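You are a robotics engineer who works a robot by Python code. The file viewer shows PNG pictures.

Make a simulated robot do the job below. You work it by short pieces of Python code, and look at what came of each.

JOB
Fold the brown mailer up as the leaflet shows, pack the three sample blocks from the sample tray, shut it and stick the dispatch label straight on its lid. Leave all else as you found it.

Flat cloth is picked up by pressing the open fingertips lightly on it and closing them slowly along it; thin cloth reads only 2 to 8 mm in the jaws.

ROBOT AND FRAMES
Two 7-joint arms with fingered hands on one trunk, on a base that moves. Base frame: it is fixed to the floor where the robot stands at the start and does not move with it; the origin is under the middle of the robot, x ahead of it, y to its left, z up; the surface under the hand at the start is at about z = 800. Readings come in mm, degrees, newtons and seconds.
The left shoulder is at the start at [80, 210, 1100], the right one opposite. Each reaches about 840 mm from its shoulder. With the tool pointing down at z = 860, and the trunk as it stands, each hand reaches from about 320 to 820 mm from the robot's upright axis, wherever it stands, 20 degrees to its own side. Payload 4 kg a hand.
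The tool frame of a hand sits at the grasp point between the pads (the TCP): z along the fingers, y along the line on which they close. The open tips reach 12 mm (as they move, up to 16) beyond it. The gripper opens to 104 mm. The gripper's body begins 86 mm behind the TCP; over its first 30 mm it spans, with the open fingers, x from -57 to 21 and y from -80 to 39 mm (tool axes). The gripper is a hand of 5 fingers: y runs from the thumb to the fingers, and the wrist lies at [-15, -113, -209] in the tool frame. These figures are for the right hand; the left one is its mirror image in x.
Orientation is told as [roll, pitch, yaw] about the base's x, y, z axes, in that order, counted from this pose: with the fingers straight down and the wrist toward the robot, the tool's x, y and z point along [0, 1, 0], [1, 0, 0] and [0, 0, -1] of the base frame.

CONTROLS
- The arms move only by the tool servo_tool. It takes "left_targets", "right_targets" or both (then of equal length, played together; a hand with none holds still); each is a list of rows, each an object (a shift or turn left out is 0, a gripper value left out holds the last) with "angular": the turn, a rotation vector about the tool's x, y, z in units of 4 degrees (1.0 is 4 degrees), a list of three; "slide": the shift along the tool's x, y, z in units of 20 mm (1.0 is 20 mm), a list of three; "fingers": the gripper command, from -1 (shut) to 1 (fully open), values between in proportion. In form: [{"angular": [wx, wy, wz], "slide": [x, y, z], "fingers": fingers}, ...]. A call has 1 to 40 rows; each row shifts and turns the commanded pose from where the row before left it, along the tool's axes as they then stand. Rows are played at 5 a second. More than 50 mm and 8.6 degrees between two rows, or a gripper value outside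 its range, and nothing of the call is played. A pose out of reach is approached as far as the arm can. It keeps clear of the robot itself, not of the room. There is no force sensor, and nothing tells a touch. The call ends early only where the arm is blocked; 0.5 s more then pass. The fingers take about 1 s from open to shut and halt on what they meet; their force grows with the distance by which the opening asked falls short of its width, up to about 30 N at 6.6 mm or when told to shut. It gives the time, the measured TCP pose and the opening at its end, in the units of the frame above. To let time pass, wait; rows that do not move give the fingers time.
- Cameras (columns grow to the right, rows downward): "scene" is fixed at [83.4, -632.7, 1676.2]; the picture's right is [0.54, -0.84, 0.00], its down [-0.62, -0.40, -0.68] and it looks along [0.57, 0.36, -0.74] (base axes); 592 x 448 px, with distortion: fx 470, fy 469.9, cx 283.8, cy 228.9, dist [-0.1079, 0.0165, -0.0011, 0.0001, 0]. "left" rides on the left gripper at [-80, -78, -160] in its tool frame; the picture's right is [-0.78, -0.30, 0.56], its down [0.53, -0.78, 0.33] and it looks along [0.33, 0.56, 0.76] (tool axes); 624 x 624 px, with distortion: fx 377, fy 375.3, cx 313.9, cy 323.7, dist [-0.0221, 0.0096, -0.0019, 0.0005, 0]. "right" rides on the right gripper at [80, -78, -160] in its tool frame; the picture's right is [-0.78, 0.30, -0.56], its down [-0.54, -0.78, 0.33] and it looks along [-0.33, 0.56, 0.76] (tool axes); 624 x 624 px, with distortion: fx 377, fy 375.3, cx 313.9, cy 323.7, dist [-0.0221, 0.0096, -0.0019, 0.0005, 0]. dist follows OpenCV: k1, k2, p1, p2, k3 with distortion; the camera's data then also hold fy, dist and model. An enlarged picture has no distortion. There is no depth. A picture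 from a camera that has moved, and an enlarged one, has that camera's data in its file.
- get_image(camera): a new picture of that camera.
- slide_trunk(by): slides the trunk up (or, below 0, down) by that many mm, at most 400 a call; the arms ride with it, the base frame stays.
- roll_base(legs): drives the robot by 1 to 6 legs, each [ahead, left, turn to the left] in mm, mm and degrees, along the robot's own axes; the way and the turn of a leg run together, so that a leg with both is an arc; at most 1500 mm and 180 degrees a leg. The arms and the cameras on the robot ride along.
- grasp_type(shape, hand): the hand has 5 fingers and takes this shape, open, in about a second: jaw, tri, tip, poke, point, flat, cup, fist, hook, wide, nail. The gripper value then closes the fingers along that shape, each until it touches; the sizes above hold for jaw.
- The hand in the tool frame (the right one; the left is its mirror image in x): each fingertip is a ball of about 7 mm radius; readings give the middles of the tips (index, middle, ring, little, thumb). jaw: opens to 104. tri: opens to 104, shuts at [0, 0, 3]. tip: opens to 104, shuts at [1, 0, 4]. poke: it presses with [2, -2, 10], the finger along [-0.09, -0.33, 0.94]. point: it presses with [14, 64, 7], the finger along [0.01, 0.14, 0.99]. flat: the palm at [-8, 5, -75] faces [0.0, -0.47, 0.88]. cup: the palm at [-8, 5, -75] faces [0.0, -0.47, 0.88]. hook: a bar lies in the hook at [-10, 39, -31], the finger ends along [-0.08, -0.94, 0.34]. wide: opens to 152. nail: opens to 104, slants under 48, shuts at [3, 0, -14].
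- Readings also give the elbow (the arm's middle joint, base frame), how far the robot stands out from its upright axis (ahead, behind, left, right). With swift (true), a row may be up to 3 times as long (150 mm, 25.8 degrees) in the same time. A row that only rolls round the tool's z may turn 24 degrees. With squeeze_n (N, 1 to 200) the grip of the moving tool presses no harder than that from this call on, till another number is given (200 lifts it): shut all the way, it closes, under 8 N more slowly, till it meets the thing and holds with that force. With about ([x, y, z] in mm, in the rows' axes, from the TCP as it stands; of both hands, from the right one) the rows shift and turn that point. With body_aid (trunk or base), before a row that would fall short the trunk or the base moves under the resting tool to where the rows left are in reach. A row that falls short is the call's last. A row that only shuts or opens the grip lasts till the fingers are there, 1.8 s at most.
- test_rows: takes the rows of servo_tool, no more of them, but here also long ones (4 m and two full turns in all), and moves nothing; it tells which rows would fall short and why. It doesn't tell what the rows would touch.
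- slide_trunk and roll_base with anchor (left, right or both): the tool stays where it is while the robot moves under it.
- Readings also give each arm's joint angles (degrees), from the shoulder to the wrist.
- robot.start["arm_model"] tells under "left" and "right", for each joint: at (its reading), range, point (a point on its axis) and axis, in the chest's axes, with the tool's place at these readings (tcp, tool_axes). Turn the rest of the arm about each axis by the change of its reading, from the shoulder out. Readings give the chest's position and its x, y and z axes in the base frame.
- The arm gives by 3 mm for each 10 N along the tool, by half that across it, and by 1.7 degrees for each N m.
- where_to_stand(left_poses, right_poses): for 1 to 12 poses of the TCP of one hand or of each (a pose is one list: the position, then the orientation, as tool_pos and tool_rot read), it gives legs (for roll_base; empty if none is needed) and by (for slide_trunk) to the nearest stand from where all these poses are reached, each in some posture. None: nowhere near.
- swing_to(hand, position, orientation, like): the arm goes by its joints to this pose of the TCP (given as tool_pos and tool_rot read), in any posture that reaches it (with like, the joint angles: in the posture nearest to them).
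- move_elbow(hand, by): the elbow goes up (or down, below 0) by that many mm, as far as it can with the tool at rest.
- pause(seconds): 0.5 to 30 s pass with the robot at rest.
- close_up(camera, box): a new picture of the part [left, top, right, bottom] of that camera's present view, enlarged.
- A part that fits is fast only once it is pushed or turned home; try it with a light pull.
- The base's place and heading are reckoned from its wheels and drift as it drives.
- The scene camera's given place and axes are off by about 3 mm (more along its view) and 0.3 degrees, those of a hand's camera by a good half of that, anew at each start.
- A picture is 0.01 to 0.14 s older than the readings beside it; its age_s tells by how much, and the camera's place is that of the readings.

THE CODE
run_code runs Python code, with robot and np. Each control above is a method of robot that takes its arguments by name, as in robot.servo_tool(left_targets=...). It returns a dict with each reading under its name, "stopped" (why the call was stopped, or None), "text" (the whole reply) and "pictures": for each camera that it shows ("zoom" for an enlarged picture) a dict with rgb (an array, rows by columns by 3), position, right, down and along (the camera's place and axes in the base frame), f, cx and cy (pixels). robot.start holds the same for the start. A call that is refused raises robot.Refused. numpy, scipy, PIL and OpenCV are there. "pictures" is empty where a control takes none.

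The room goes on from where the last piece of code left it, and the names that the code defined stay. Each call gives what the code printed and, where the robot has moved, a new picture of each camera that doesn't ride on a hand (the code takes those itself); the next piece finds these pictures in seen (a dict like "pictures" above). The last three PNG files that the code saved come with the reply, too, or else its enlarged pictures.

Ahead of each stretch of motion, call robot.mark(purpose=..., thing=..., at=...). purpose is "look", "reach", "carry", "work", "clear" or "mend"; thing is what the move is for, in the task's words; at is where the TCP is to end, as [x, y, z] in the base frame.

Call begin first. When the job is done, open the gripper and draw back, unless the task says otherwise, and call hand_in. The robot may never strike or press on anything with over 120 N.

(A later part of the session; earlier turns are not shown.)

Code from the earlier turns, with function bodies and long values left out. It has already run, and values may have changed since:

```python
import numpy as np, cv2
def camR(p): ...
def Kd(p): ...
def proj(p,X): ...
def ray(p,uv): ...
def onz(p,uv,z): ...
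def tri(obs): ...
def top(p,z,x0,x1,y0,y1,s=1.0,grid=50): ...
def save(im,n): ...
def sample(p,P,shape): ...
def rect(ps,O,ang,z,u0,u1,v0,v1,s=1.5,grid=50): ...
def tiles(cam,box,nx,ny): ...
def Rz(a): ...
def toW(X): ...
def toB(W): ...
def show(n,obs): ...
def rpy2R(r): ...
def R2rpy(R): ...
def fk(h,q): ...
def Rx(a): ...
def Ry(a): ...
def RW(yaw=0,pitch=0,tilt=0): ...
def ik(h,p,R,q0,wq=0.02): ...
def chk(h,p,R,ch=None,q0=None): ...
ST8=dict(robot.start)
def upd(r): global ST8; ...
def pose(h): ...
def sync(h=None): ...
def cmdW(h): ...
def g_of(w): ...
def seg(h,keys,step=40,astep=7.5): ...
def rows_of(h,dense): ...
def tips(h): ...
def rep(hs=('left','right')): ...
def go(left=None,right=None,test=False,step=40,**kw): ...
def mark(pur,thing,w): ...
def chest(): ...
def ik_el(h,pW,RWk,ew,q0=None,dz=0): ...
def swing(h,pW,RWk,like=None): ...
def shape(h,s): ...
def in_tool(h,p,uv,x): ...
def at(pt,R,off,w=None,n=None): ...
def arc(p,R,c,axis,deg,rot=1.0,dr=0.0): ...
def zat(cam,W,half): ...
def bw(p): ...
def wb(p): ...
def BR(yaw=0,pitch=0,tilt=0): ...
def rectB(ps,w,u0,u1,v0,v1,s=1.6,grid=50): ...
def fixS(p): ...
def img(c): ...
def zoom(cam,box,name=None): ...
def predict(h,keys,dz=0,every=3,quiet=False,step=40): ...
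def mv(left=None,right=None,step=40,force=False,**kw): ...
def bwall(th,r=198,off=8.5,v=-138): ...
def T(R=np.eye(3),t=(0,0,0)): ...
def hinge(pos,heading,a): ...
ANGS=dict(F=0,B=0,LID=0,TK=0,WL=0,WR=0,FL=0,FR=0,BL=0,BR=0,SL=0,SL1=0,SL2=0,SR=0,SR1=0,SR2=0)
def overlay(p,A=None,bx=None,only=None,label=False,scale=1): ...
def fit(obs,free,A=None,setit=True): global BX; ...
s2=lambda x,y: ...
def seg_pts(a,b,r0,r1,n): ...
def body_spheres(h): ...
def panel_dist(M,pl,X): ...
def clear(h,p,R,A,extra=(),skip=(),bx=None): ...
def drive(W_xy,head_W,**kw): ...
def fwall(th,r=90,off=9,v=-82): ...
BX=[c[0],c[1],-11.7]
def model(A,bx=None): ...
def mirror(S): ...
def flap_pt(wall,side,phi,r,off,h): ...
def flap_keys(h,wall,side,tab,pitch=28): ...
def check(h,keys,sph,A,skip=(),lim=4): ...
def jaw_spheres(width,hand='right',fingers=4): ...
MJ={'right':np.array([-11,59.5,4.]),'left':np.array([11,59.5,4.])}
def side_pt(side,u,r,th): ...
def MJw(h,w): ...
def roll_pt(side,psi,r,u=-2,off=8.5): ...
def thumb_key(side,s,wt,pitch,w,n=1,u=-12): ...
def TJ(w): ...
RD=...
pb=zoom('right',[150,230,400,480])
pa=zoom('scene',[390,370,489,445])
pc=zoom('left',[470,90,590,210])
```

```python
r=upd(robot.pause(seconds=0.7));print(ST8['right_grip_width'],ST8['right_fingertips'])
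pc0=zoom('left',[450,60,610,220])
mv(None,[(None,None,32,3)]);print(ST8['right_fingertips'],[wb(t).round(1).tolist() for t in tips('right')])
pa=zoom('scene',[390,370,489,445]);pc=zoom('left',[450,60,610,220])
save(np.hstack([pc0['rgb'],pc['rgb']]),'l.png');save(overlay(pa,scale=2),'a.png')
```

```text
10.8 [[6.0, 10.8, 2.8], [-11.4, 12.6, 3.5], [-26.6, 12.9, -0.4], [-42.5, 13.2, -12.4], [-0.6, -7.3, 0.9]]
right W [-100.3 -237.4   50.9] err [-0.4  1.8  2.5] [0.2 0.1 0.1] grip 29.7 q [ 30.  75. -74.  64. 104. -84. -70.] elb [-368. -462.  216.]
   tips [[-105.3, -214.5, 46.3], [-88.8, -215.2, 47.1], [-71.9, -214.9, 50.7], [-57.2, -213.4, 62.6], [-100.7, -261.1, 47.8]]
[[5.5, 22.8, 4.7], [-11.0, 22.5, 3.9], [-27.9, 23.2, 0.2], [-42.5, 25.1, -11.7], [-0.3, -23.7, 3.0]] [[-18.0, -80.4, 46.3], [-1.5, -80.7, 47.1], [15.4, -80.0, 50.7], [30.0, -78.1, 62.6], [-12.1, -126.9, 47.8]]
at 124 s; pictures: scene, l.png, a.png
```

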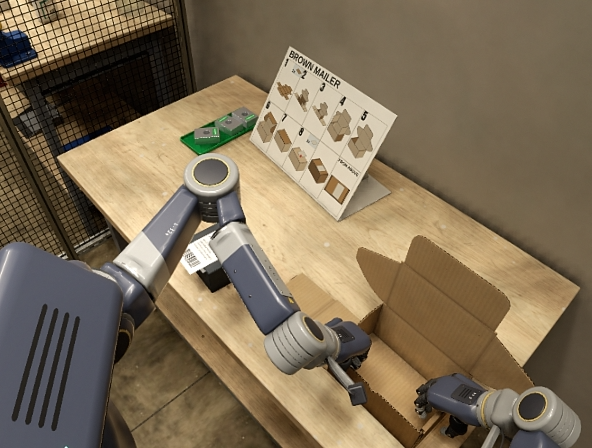

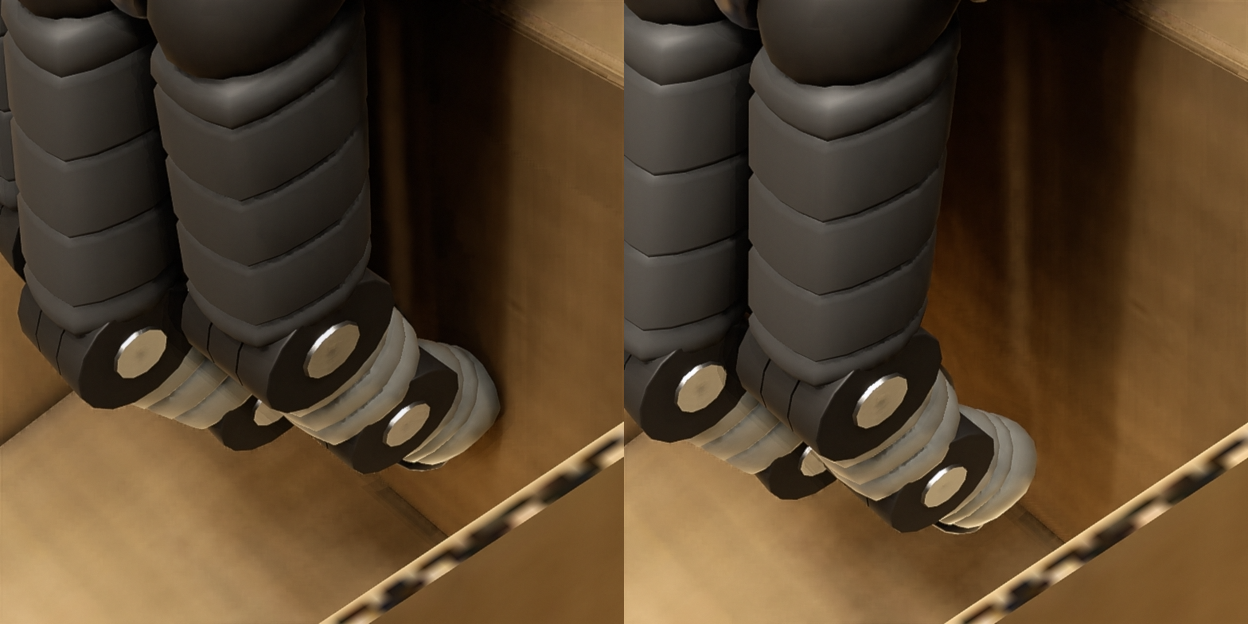

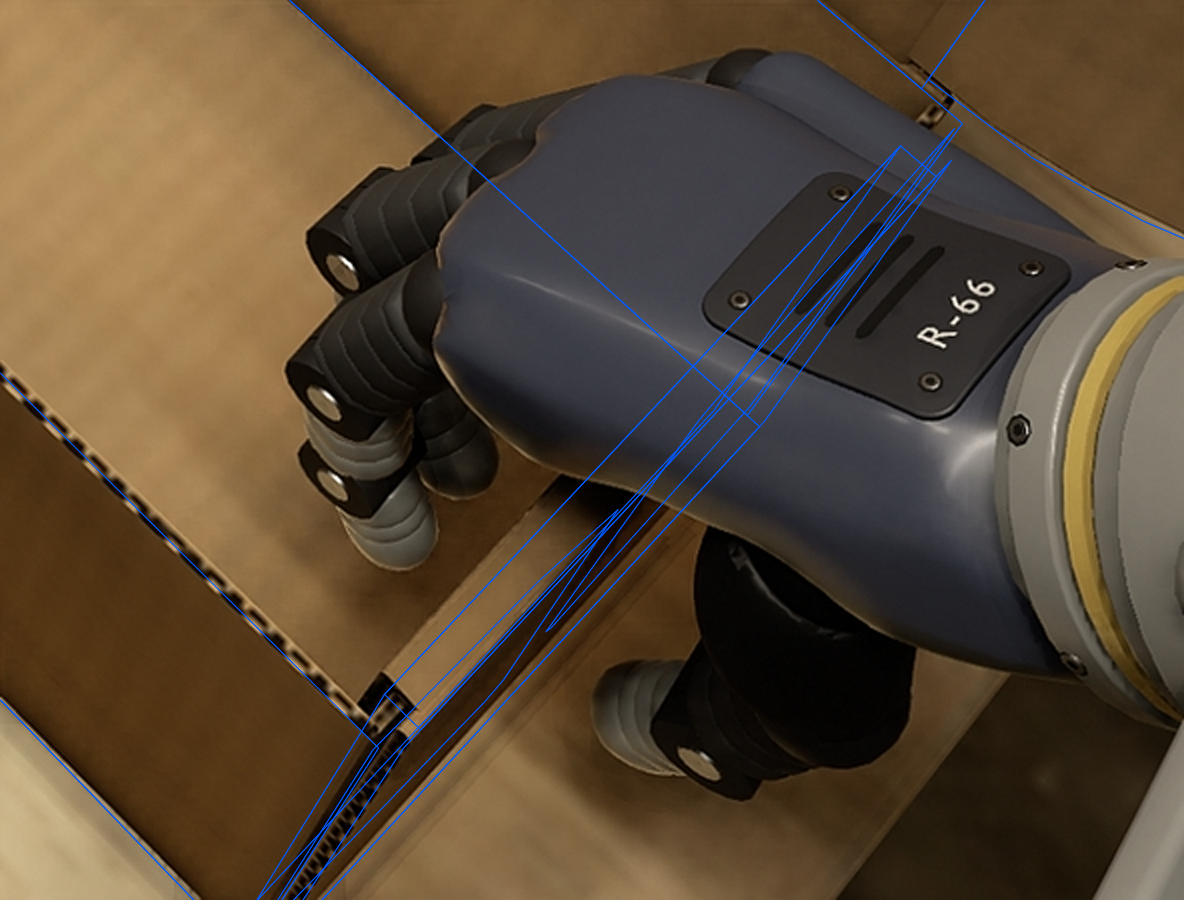

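```python
c=bw([0,1.0,0]);BX=[c[0],c[1],BX[2]]
Lk=[(None,None,35,2),(bw([-68,72,135]),BR(0),60,2),(bw([-50,200,150]),BR(-40,15),90,5),(bw([-22,385,92]),BR(-82,36),104,6)]
Rk=[(bw([-12,-104.5,86]),BR(90),28,3),(None,None,0,3)]
predict('left',Lk);go(Lk,Rk,test=True)
```

```text
2 [-152.  -63.  106.] err 0.0 [ 25. 100. -93. 113.  61. -90. 100.] elb [-197.  246.  350.] wr [-265.  -45.  315.]
5 [-144.  -17.  140.] err 0.0 [ 45. 101. -86. 123.  60. -78.  82.] elb [-243.  334.  354.] wr [-266.   35.  338.]
8 [-133.   46.  148.] err 0.0 [ 74.  94. -84. 127.  67. -50.  41.] elb [-357.  431.  319.] wr [-252.  150.  327.]
11 [-119.  129.  131.] err 0.0 [ 93.  70. -80. 111. 106. -55. -34.] elb [-454.  438.  195.] wr [-206.  291.  282.]
14 [-102.  221.  102.] err 0.0 [ 86.  63. -71.  76. 127. -86. -77.] elb [-428.  416.  156.] wr [-134.  428.  217.]
15 [-97. 252.  92.] err 0.0 [ 80.  64. -69.  61. 131. -98. -88.] elb [-400.  413.  163.] wr [-106.  467.  195.]
16 rows: every row is in reach
left fingertips at the last pose, as now bent (base frame): [[598.0, -239.0, 893.0], [615.0, -242.0, 893.0], [638.0, -197.0, 943.0], [650.0, -194.0, 946.0], [609.0, -230.0, 888.0]]
right fingertips at the last pose, as now bent (base frame): [[468.0, -678.0, 884.0], [484.0, -684.0, 884.0], [500.0, -689.0, 888.0], [514.0, -691.0, 900.0], [459.0, -724.0, 885.0]]
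at 124 s; pictures: scene
```

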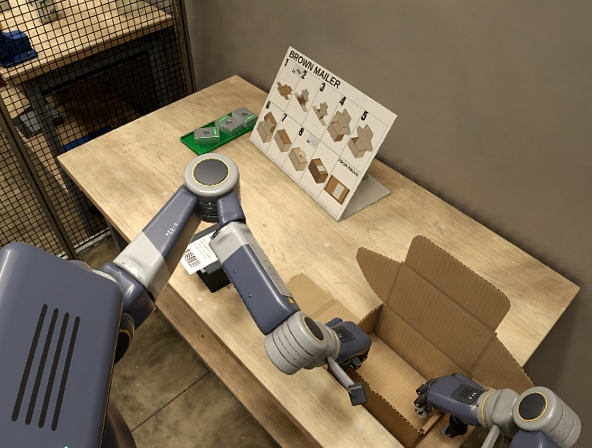

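```python
Lk[-1]=(bw([18,385,95]),BR(-86,36),104,6)
mark('reach','brown mailer',Lk[-1][0])
mv(Lk,Rk,squeeze_n=30)
shape('left','jaw');rep()
ANGS.update(F=87)
La=img('left');Ra=img('right');pa=zoom('scene',[255,230,545,448])
save(overlay(Ra),'r.png');save(overlay(La),'l.png');save(overlay(pa,scale=2),'a.png')
```

```text
left W [-58.  251.6  94.3] err [-1.3  0.8 -0.7] [-0.   0.1  0. ] grip 97.5 q [  70.   70.  -71.   46.  135. -102.  -95.] elb [-349.  401.  196.]
   tips [[-64.5, 203.3, 125.1], [-46.8, 201.1, 125.7], [-34.9, 291.4, 135.6], [-24.2, 295.7, 139.3], [-60.2, 299.7, 58.7]]
right W [-100.4 -236.6   89.7] err [-0.5  1.1  3.7] [ 0.4  0.2 -0. ] grip 2.1 q [ 30.  79. -72.  65. 107. -86. -67.] elb [-361. -467.  237.]
   tips [[-105.6, -227.6, 84.5], [-88.3, -229.3, 86.5], [-72.2, -231.6, 89.7], [-59.2, -234.2, 102.3], [-101.7, -247.0, 87.6]]
left jaw 98.6 [[-5.8, 57.9, 3.6], [10.4, 59.1, 4.3], [27.8, 53.7, 2.1], [43.9, 49.7, -14.8], [-0.1, -59.9, 0.5]]
left W [-57.9 251.5  94.2] err [-1.1  0.7 -0.8] [-0.   0.2 -0. ] grip 98.6 q [  70.   70.  -71.   46.  135. -102.  -95.] elb [-349.  401.  196.]
   tips [[-61.5, 202.4, 125.3], [-45.2, 201.7, 125.4], [-28.1, 208.1, 124.0], [-12.6, 221.9, 135.3], [-60.1, 299.6, 58.6]]
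right W [-100.1 -236.5   89.6] err [-0.2  1.2  3.6] [ 0.4  0.1 -0. ] grip 2.1 q [ 30.  79. -72.  65. 107. -86. -67.] elb [-361. -467.  237.]
   tips [[-106.7, -228.4, 84.3], [-88.9, -230.2, 86.8], [-71.9, -231.6, 89.7], [-58.9, -234.1, 102.3], [-102.1, -247.2, 87.5]]
at 130 s; pictures: scene, r.png, l.png, a.png
```

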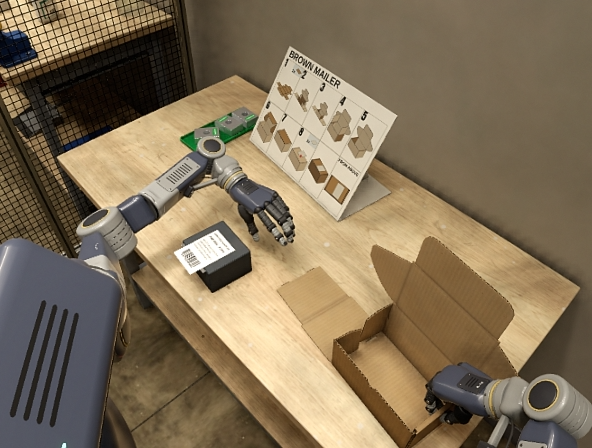

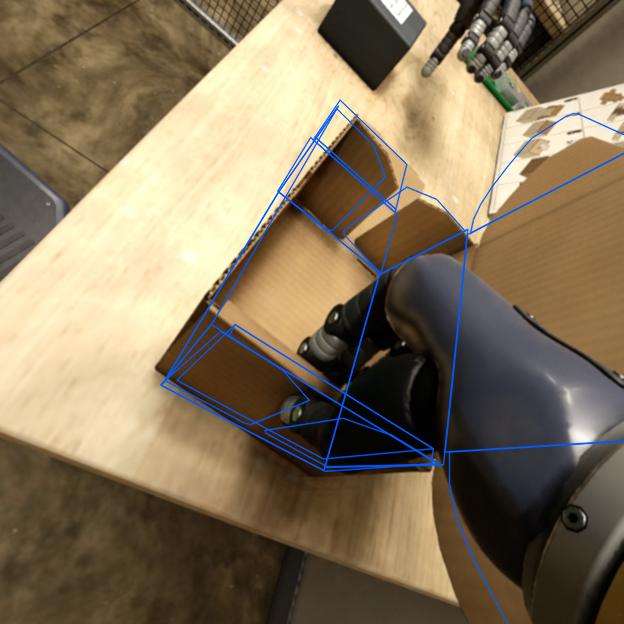

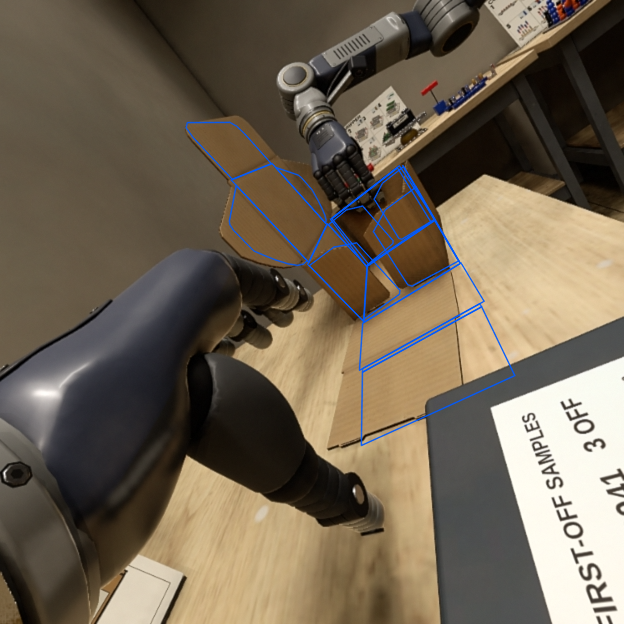

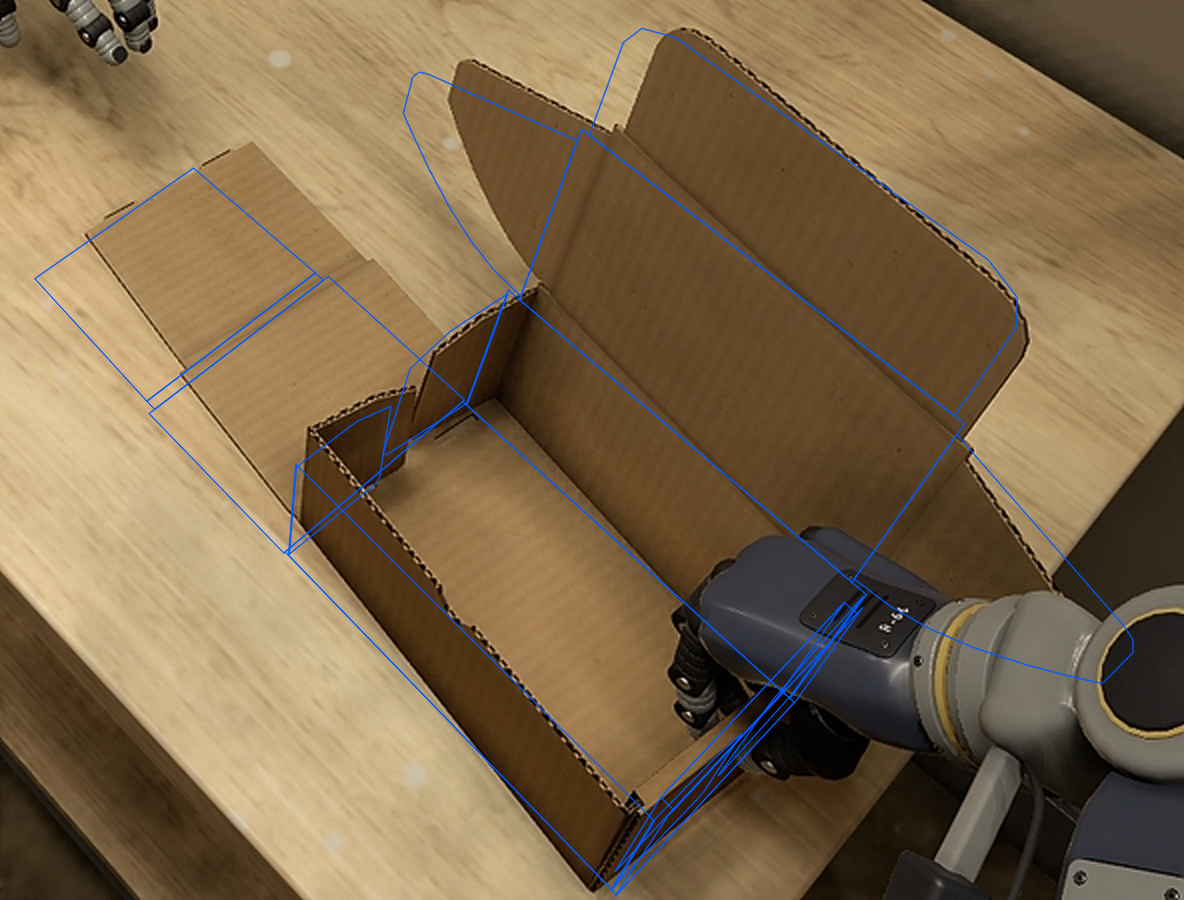

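```python
obs=[(pa,'SL2',2,s2(86,236)),(pa,'SL2',1,s2(251,142)),(pa,'SL',1,s2(373,259)),(pa,'LID',2,s2(616,126)),(pa,'LID',1,s2(972,449)),(pa,'WL',6,s2(448,99)),(pa,'F',1,s2(309,428)),(pa,'B',2,s2(540,284))]
print(model(ANGS).keys())
fit(obs,['u','v','th','B','F','SL'])
print(BX,ANGS)
ps=zat('scene',[-70,-60,60],130);Lp=img('left');Rp=img('right')
save(overlay(ps,scale=2),'a.png');save(overlay(Lp),'b.png');save(overlay(Rp),'c.png')
```

```text
dict_keys(['base', 'F', 'B', 'BL', 'BR', 'FL', 'FR', 'LID', 'TK', 'WL', 'WR', 'SL', 'SL1', 'SL2', 'SR', 'SR1', 'SR2'])
{'u': np.float64(-79.3), 'v': np.float64(-132.9), 'th': np.float64(-7.9), 'B': np.float64(85.4), 'F': np.float64(87.0), 'SL': np.float64(-0.6)} res mm [1.2 0.7 0.2 0.3 0.8 0.7 1.  0.7]
[np.float64(-79.30770596414037), np.float64(-132.90966491193743), np.float64(-7.92701554158268)] {'F': np.float64(86.95854679545783), 'B': np.float64(85.36795710615559), 'LID': np.float64(0.9940783299351171), 'TK': 0, 'WL': 0, 'WR': 0, 'FL': 92, 'FR': 89, 'BL': 85, 'BR': 89, 'SL': np.float64(-0.5569459021088022), 'SL1': 0, 'SL2': 0, 'SR': 90, 'SR1': 90, 'SR2': 90, 'rx': 0, 'ry': 0, 'w': 0}
at 130 s; pictures: a.png, b.png, c.png
```

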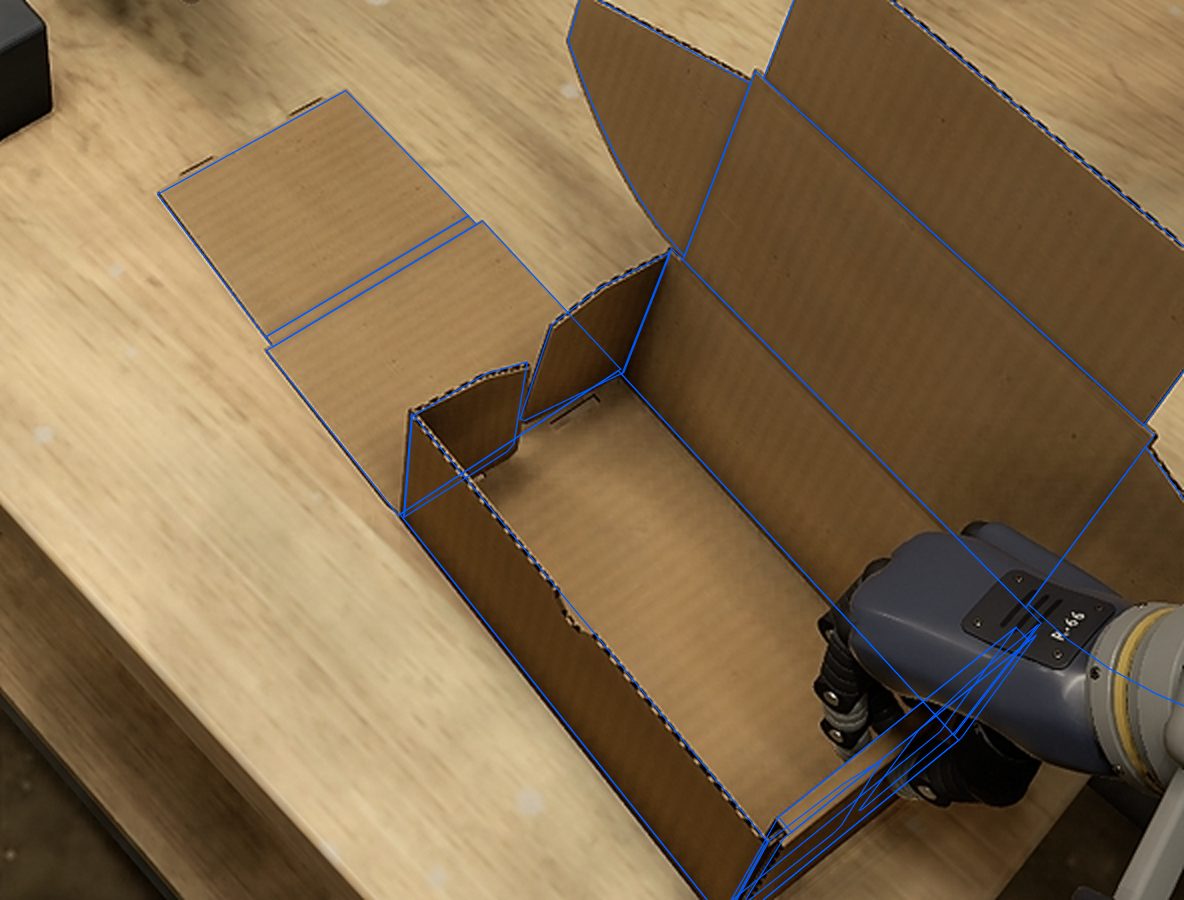

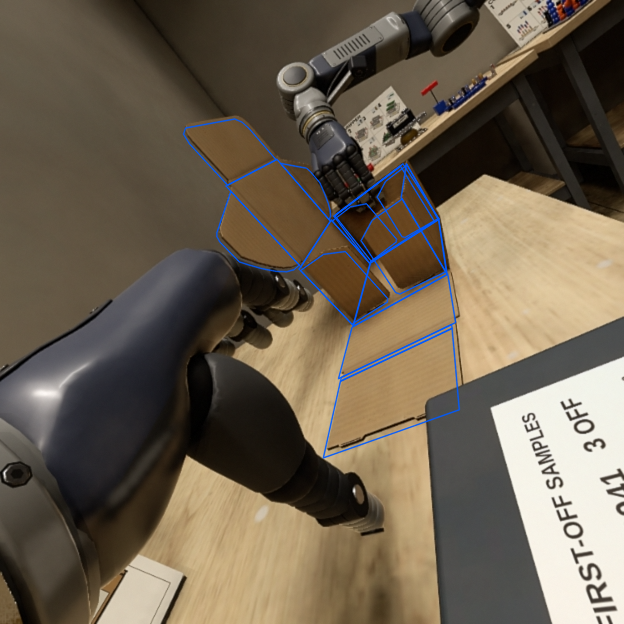

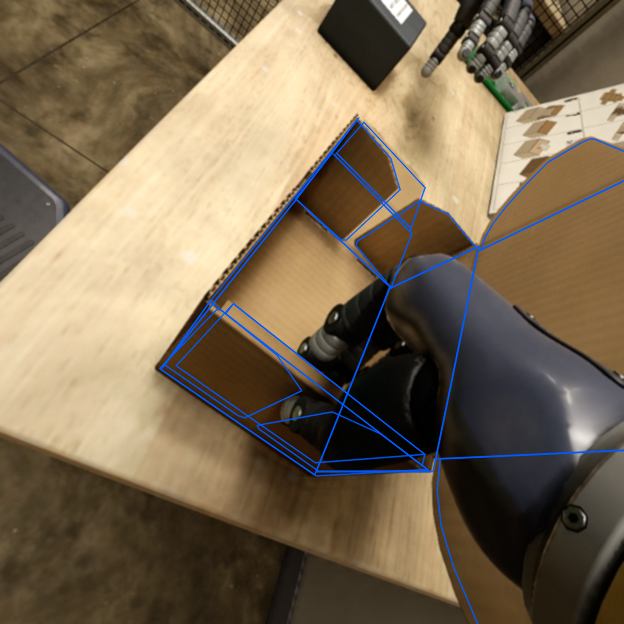

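```python
rep()
pR0,RR0=cmdW('right');cE=bw([0,-107,0]);aU=Rz(BX[2])@np.array([1.,0,0])
print(wb(pR0))
def tiltk(deg,dr,n=1): return arc(pR0,RR0,cE,aU,deg,1.0,dr)+(None,n)
KR=[tiltk(0,-2.5),tiltk(5,-2.5),tiltk(12,-2.5),tiltk(19,-2.5),tiltk(25,-2.5)]
print(predict('right',KR,every=1))
KL=[at(bw([2,243,128]),BR(-86,38),MJ['left'],104)]
for r,th,pt in [(180,47,40),(178,59,40),(175,70,40),(171,80,41),(168,89,42)]:
    KL.append(at(side_pt(1,0,r,th),BR(-88,pt),MJ['left'],104,1))
TR=[(18,60,43,92),(33,56,43,78),(48,52,42,66),(62,49,40,58),(74,48,35,56)]
for psi,r,pt,w in TR: KL.append(at(roll_pt(1,psi,r),BR(-90,pt),MJw('left',w),w,1))
for wt,pt in [(86,27),(81,19),(76,11),(69,4),(60,0)]: KL.append(thumb_key(1,116.5,wt,pt,56))
for wt,w in [(56,45),(52,34),(49,23),(47,13),(46,7)]: KL.append(thumb_key(1,116,wt,0,w))
print(predict('left',KL,every=1))
go(left=KL,test=True);go(right=KR,test=True);
```

```text
left W [-57.9 251.5  94.2] err [-1.1  0.7 -0.8] [-0.   0.2 -0. ] grip 98.6 q [  70.   70.  -71.   46.  135. -102.  -95.] elb [-349.  401.  196.]
   tips [[-61.5, 202.4, 125.3], [-45.2, 201.7, 125.4], [-28.1, 208.1, 124.0], [-12.6, 221.9, 135.3], [-60.1, 299.6, 58.6]]
right W [-100.1 -236.5   89.6] err [-0.2  1.2  3.6] [ 0.4  0.1 -0. ] grip 2.1 q [ 30.  79. -72.  65. 107. -86. -67.] elb [-361. -467.  237.]
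   tips [[-106.7, -228.4, 84.3], [-88.9, -230.2, 86.8], [-71.9, -231.6, 89.7], [-58.9, -234.1, 102.3], [-102.1, -247.2, 87.5]]
[  -5.94701211 -106.6297454    86.        ]
0 [-100. -238.   84.] err 0.0 [ 31.  78. -73.  64. 106. -86. -68.] elb [-361. -463.  236.] wr [ -88. -351.  293.]
1 [-101. -245.   83.] err 0.0 [ 33.  76. -71.  63. 109. -86. -72.] elb [-372. -468.  223.] wr [ -91. -376.  282.]
2 [-102. -255.   82.] err 0.0 [ 35.  73. -69.  61. 112. -88. -77.] elb [-384. -472.  206.] wr [ -96. -409.  263.]
3 [-104. -265.   79.] err 0.0 [ 37.  69. -66.  58. 115. -89. -82.] elb [-395. -473.  190.] wr [-100. -440.  241.]
4 [-105. -273.   76.] err 0.0 [ 38.  67. -64.  55. 118. -91. -87.] elb [-401. -471.  177.] wr [-104. -464.  219.]
[]
0 [-55. 220.  95.] err 0.0 [ 68.  69. -71.  50. 136. -99. -93.] elb [-340.  401.  187.] wr [-41. 436. 195.]
1 [-53. 189.  95.] err 0.0 [ 66.  68. -72.  52. 136. -97. -92.] elb [-332.  394.  182.] wr [-31. 405. 192.]
2 [-51. 157.  95.] err 0.0 [ 63.  67. -72.  54. 136. -95. -91.] elb [-322.  386.  179.] wr [-21. 374. 190.]
3 [-54. 144.  97.] err 0.0 [ 61.  67. -71.  53. 137. -96. -91.] elb [-316.  380.  175.] wr [-16. 362. 185.]
4 [-58. 113. 118.] err 0.0 [ 61.  67. -71.  60. 138. -91. -86.] elb [-315.  380.  177.] wr [-20. 332. 206.]
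5 [-62.  81. 130.] err 0.0 [ 60.  67. -71.  66. 137. -86. -83.] elb [-312.  377.  176.] wr [-24. 300. 218.]
6 [-66.  51. 133.] err 0.0 [ 59.  66. -72.  69. 137. -81. -81.] elb [-308.  371.  170.] wr [-28. 271. 217.]
7 [-70.  24. 132.] err 0.0 [ 57.  64. -72.  72. 137. -78. -80.] elb [-304.  363.  164.] wr [-32. 245. 212.]
8 [-73.   5. 132.] err 0.0 [ 55.  64. -72.  71. 137. -77. -81.] elb [-296.  354.  162.] wr [-27. 227. 208.]
9 [-76. -13. 129.] err 0.0 [ 53.  63. -72.  72. 136. -75. -80.] elb [-292.  348.  159.] wr [-30. 208. 204.]
10 [-78. -27. 123.] err 0.0 [ 52.  63. -73.  73. 135. -72. -80.] elb [-288.  344.  158.] wr [-32. 193. 202.]
11 [-79. -37. 116.] err 0.0 [ 51.  63. -74.  74. 134. -71. -79.] elb [-284.  342.  161.] wr [-34. 181. 203.]
12 [-80. -41. 110.] err 0.0 [ 50.  66. -76.  75. 131. -69. -76.] elb [-276.  343.  175.] wr [-35. 168. 217.]
13 [-79. -46. 104.] err 0.0 [ 48.  71. -79.  77. 127. -67. -70.] elb [-262.  342.  200.] wr [-37. 146. 239.]
14 [-80. -48.  95.] err 0.0 [ 46.  76. -82.  78. 123. -65. -65.] elb [-249.  338.  224.] wr [-41. 123. 256.]
15 [-80. -50.  85.] err 0.0 [ 43.  80. -85.  78. 119. -65. -59.] elb [-235.  329.  248.] wr [-44.  98. 269.]
16 [-80. -51.  74.] err 0.0 [ 40.  84. -88.  78. 116. -65. -55.] elb [-224.  317.  267.] wr [-47.  74. 275.]
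17 [-80. -51.  62.] err 0.0 [ 38.  85. -90.  78. 114. -64. -53.] elb [-218.  308.  274.] wr [-49.  59. 272.]
18 [-79. -46.  58.] err 0.0 [ 38.  85. -90.  78. 113. -65. -53.] elb [-220.  311.  272.] wr [-49.  64. 268.]
19 [-79. -41.  54.] err 0.0 [ 39.  84. -90.  78. 113. -65. -54.] elb [-222.  315.  269.] wr [-48.  70. 264.]
20 [-78. -35.  51.] err 0.0 [ 40.  84. -90.  78. 113. -65. -55.] elb [-225.  318.  267.] wr [-47.  75. 261.]
21 [-77. -30.  49.] err 0.0 [ 41.  83. -91.  78. 113. -65. -56.] elb [-227.  321.  266.] wr [-47.  80. 259.]
22 [-77. -27.  48.] err 0.0 [ 41.  83. -91.  78. 113. -65. -56.] elb [-228.  322.  265.] wr [-46.  83. 258.]
[(6, 'elbow', array([-308.,  371.,  170.])), (7, 'elbow', array([-304.,  363.,  164.])), (8, 'elbow', array([-296.,  354.,  162.])), (9, 'elbow', array([-292.,  348.,  159.])), (10, 'elbow', array([-288.,  344.,  158.])), (11, 'elbow', array([-284.,  342.,  161.])), (12, 'elbow', array([-276.,  343.,  175.]))]
23 rows: every row is in reach
left fingertips at the last pose, as now bent (base frame): [[517.0, -558.0, 846.0], [532.0, -566.0, 845.0], [550.0, -568.0, 847.0], [566.0, -571.0, 864.0], [571.0, -453.0, 848.0]]
5 rows: every row is in reach
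right fingertips at the last pose, as now bent (base frame): [[448.0, -723.0, 877.0], [465.0, -731.0, 879.0], [480.0, -738.0, 882.0], [491.0, -749.0, 894.0], [449.0, -743.0, 872.0]]
at 130 s; pictures: scene
```

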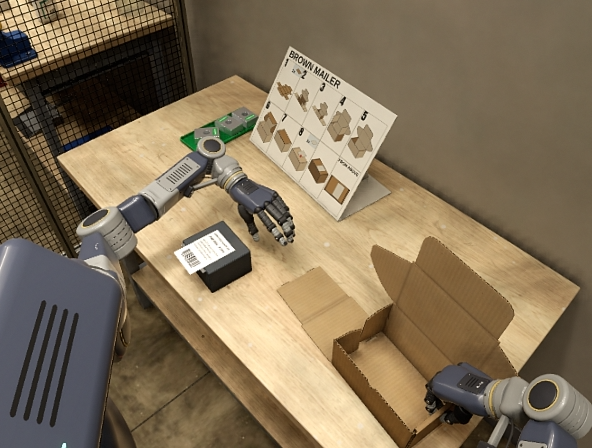

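```python
mark('work','brown mailer (tip it to lift the left side wall)',KR[-1][0])
mv(right=KR)
ps=zat('scene',[-70,-40,110],150);Lp=img('left');Rp=img('right')
def tiltA(deg):
    A=dict(ANGS);A['rx']=deg;A['w']=107*np.sin(np.radians(deg));d=Rz(BX[2])@np.array([0,-107*(1-np.cos(np.radians(deg))),0])
    return A,[BX[0]+d[0],BX[1]+d[1],BX[2]]
A_,b_=tiltA(25)
save(overlay(ps,A_,b_,scale=2),'a.png');save(overlay(Lp,A_,b_),'b.png');save(overlay(Rp,A_,b_),'c.png')
```

```text
right W [-104.6 -273.5   82. ] err [ 0.2 -0.8  6.2] [ 0.3 -0.2 -0.5] grip 2.1 q [ 38.  67. -63.  56. 117. -91. -85.] elb [-404. -473.  173.]
   tips [[-111.5, -263.6, 81.9], [-93.3, -266.8, 82.8], [-77.5, -269.4, 86.2], [-63.2, -277.4, 98.2], [-104.5, -282.5, 75.7]]
at 131 s; pictures: scene, a.png, b.png, c.png
```

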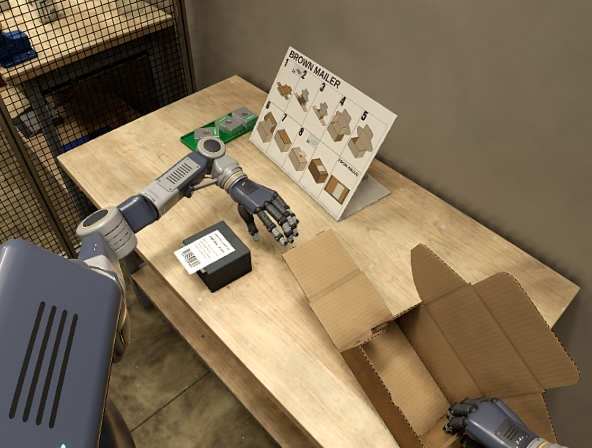

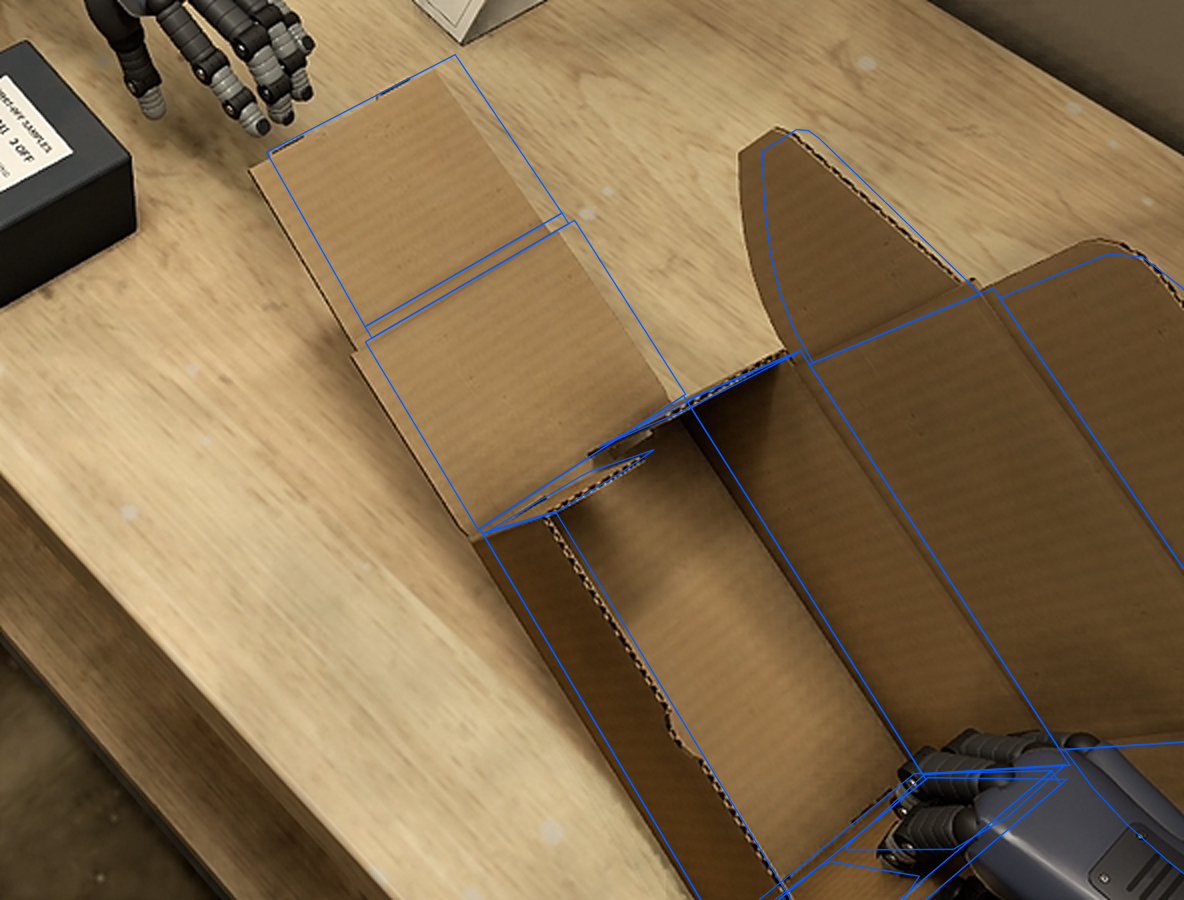

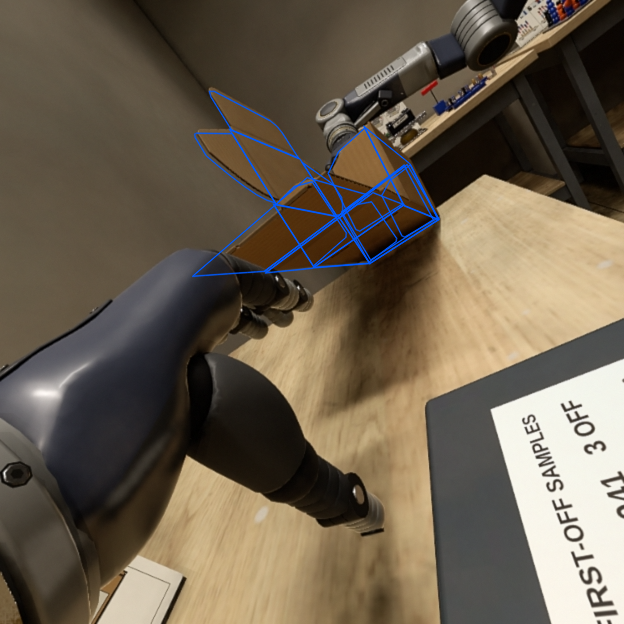

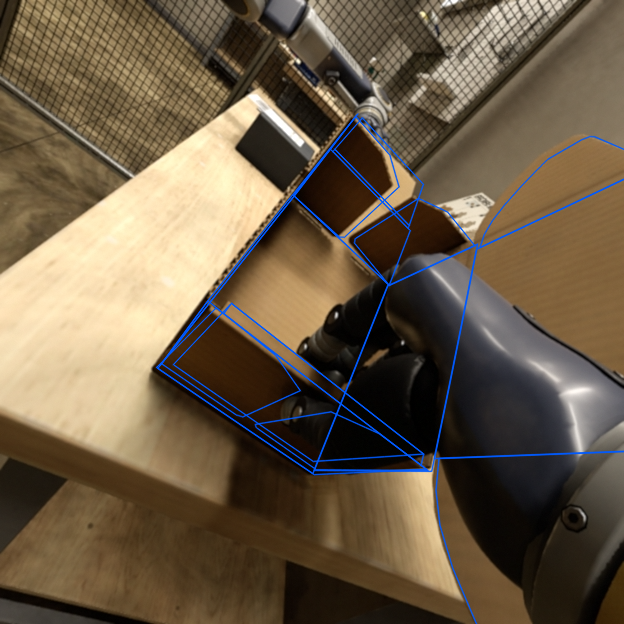

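```python
A0=dict(ANGS);B0=list(BX)
ANGS.update(A_);BX=list(b_)
obs=[(ps,'SL2',2,s2(249,172)),(ps,'SL2',1,s2(436,67)),(ps,'SL',2,s2(352,357)),(ps,'LID',2,s2(974,279)),(ps,'F',1,s2(547,517)),(ps,'base',3,s2(467,535)),(ps,'B',2,s2(786,349))]
zl=zoom('left',[180,60,480,360]);save(overlay(zl,scale=2),'b.png')
fit(obs,['u','v','th','rx','SL'])
print(model(ANGS)['SL2'][1].round())
save(overlay(zl,scale=2),'c.png')
```

```text
{'u': np.float64(-84.2), 'v': np.float64(-143.2), 'th': np.float64(-6.7), 'rx': np.float64(23.7), 'SL': np.float64(-1.3)} res mm [1.4 1.2 1.2 0.3 0.8 2.6 0.5]
[[   3.   48.  131.]
 [  11.  141.  170.]
 [-110.  155.  170.]
 [-124.   63.  131.]]
at 131 s; pictures: b.png, c.png
```

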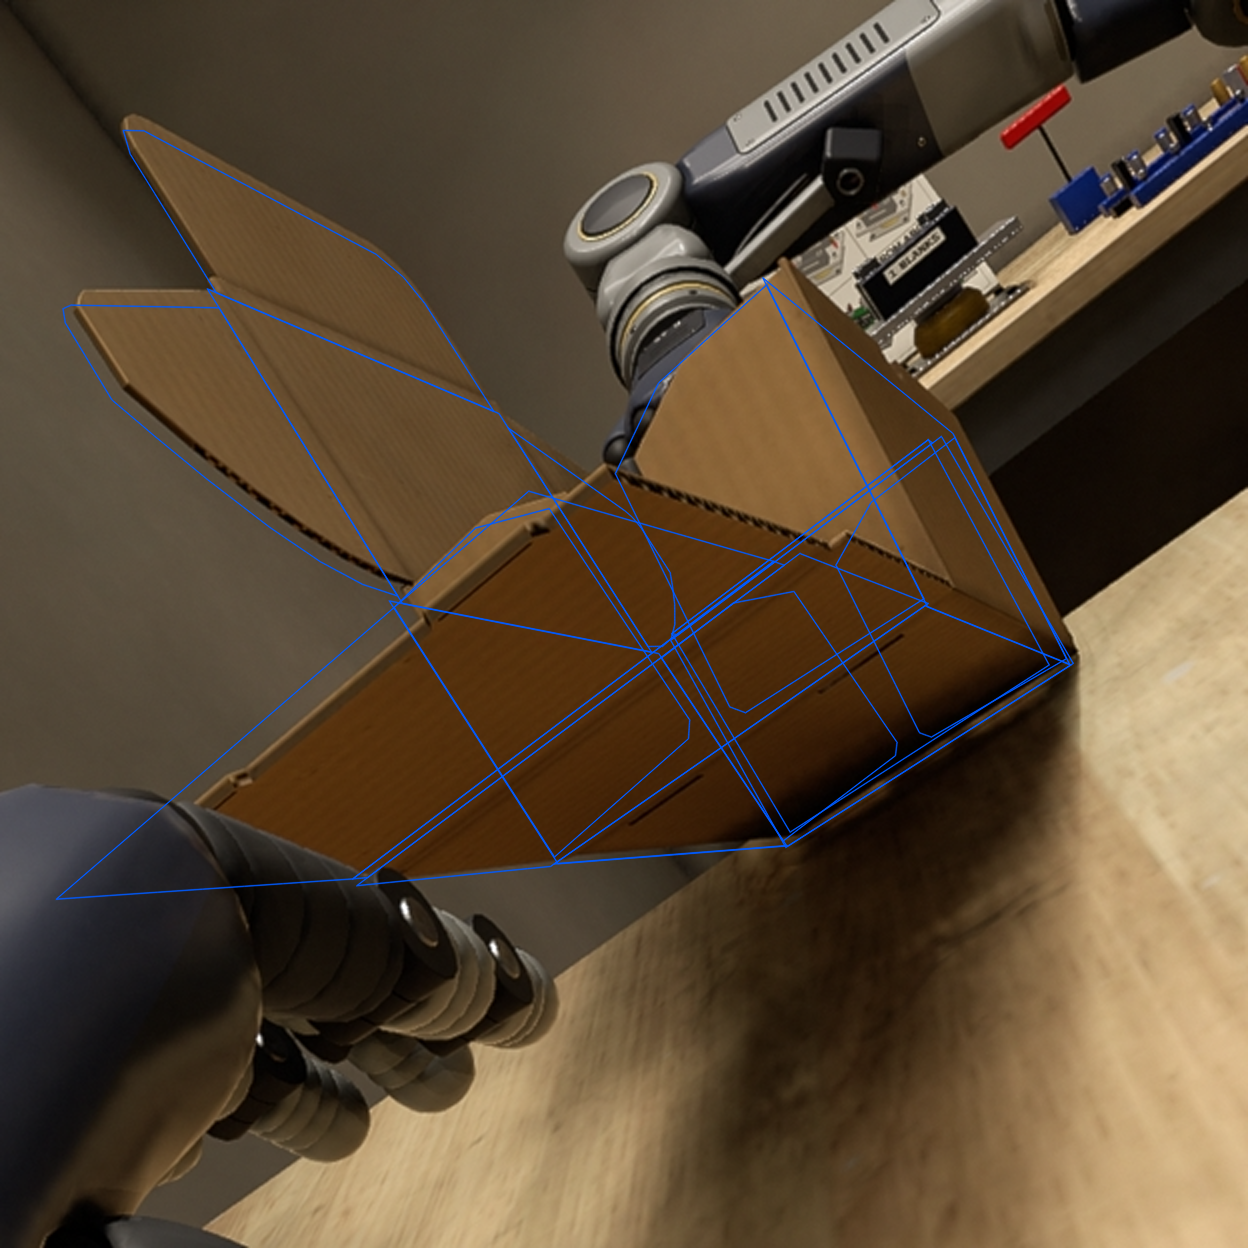

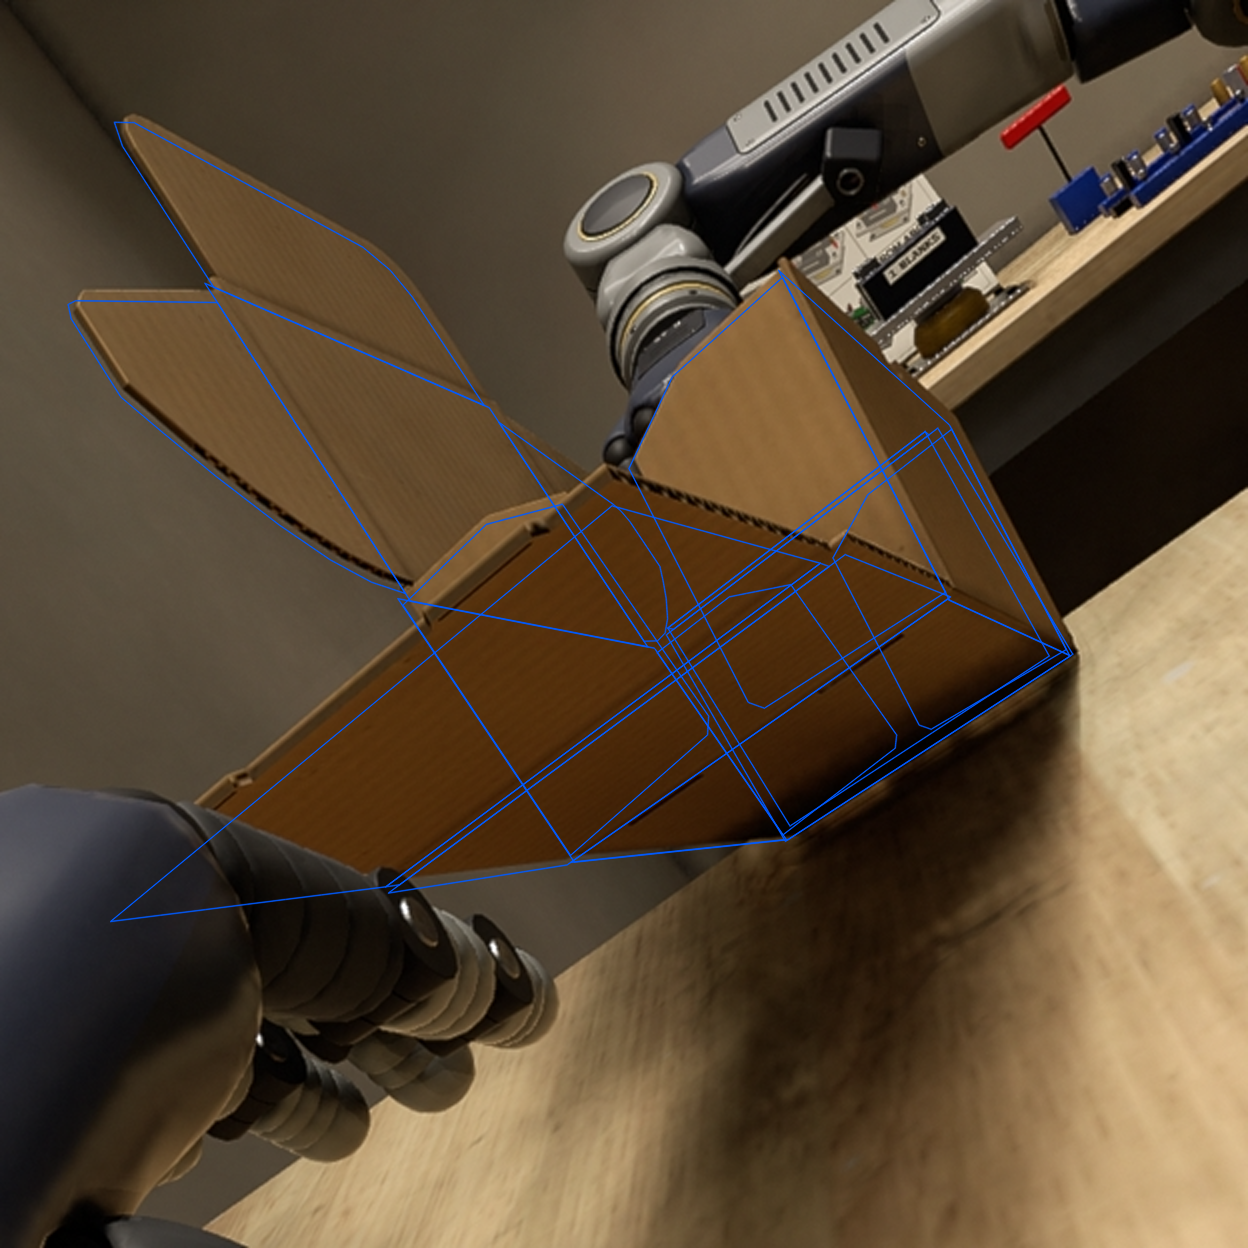

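```python
ANGS.clear();ANGS.update(A0);BX=[-82.5,-134.0,-7.0]
k0=at(bw([2,243,126]),BR(-87,37),MJ['left'],104,3)
k1=at(side_pt(1,1,180,47),BR(-88,37),MJ['left'],104,5)
KL=[k0,k1]
KR=[tiltk(25,-2.5,3),tiltk(20,-2.5),tiltk(15,-2.5),tiltk(10,-2.5),tiltk(5,-2.5),tiltk(0,-2.5)]
print(predict('left',KL,every=2))
mark('work','brown mailer (fold the left side wall up)',k1[0])
mv(left=KL,right=KR)
ps=zat('scene',[-70,-40,110],150);Lp=img('left');Rp=img('right')
A_=dict(ANGS,SL=50)
save(overlay(ps,A_,scale=2),'a.png');save(overlay(Lp,A_),'b.png');save(overlay(Rp,A_),'c.png')
```

```text
1 [-58. 189.  94.] err 0.0 [ 67.  68. -72.  53. 135. -97. -92.] elb [-336.  394.  183.] wr [-36. 404. 194.]
3 [-59. 155.  95.] err 0.0 [ 64.  67. -72.  56. 135. -94. -90.] elb [-328.  387.  179.] wr [-28. 370. 194.]
5 [-59. 150.  97.] err 0.0 [ 64.  67. -72.  57. 135. -94. -90.] elb [-326.  386.  179.] wr [-27. 364. 196.]
7 [-60. 145. 100.] err 0.0 [ 64.  67. -72.  58. 136. -94. -89.] elb [-325.  386.  180.] wr [-26. 359. 199.]
[]
left W [-61.4 145.5  99.9] err [-1.3  0.9 -0.1] [-0.1 -0.1 -0.2] grip 98.7 q [ 64.  67. -72.  59. 136. -94. -89.] elb [-328.  385.  176.]
   tips [[-71.6, 97.9, 131.9], [-54.5, 95.1, 132.7], [-38.6, 96.5, 135.9], [-21.8, 108.3, 149.1], [-57.1, 192.8, 63.4]]
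right W [ -99.5 -235.8   88.3] err [0.4 1.9 4.8] [-0.   0.   0.1] grip 1.9 q [ 30.  79. -72.  65. 106. -87. -67.] elb [-360. -463.  234.]
   tips [[-106.9, -228.5, 84.6], [-89.2, -228.9, 85.6], [-71.3, -231.0, 87.5], [-58.8, -233.0, 102.0], [-99.5, -246.7, 86.4]]
at 133 s; pictures: scene, a.png, b.png, c.png
```

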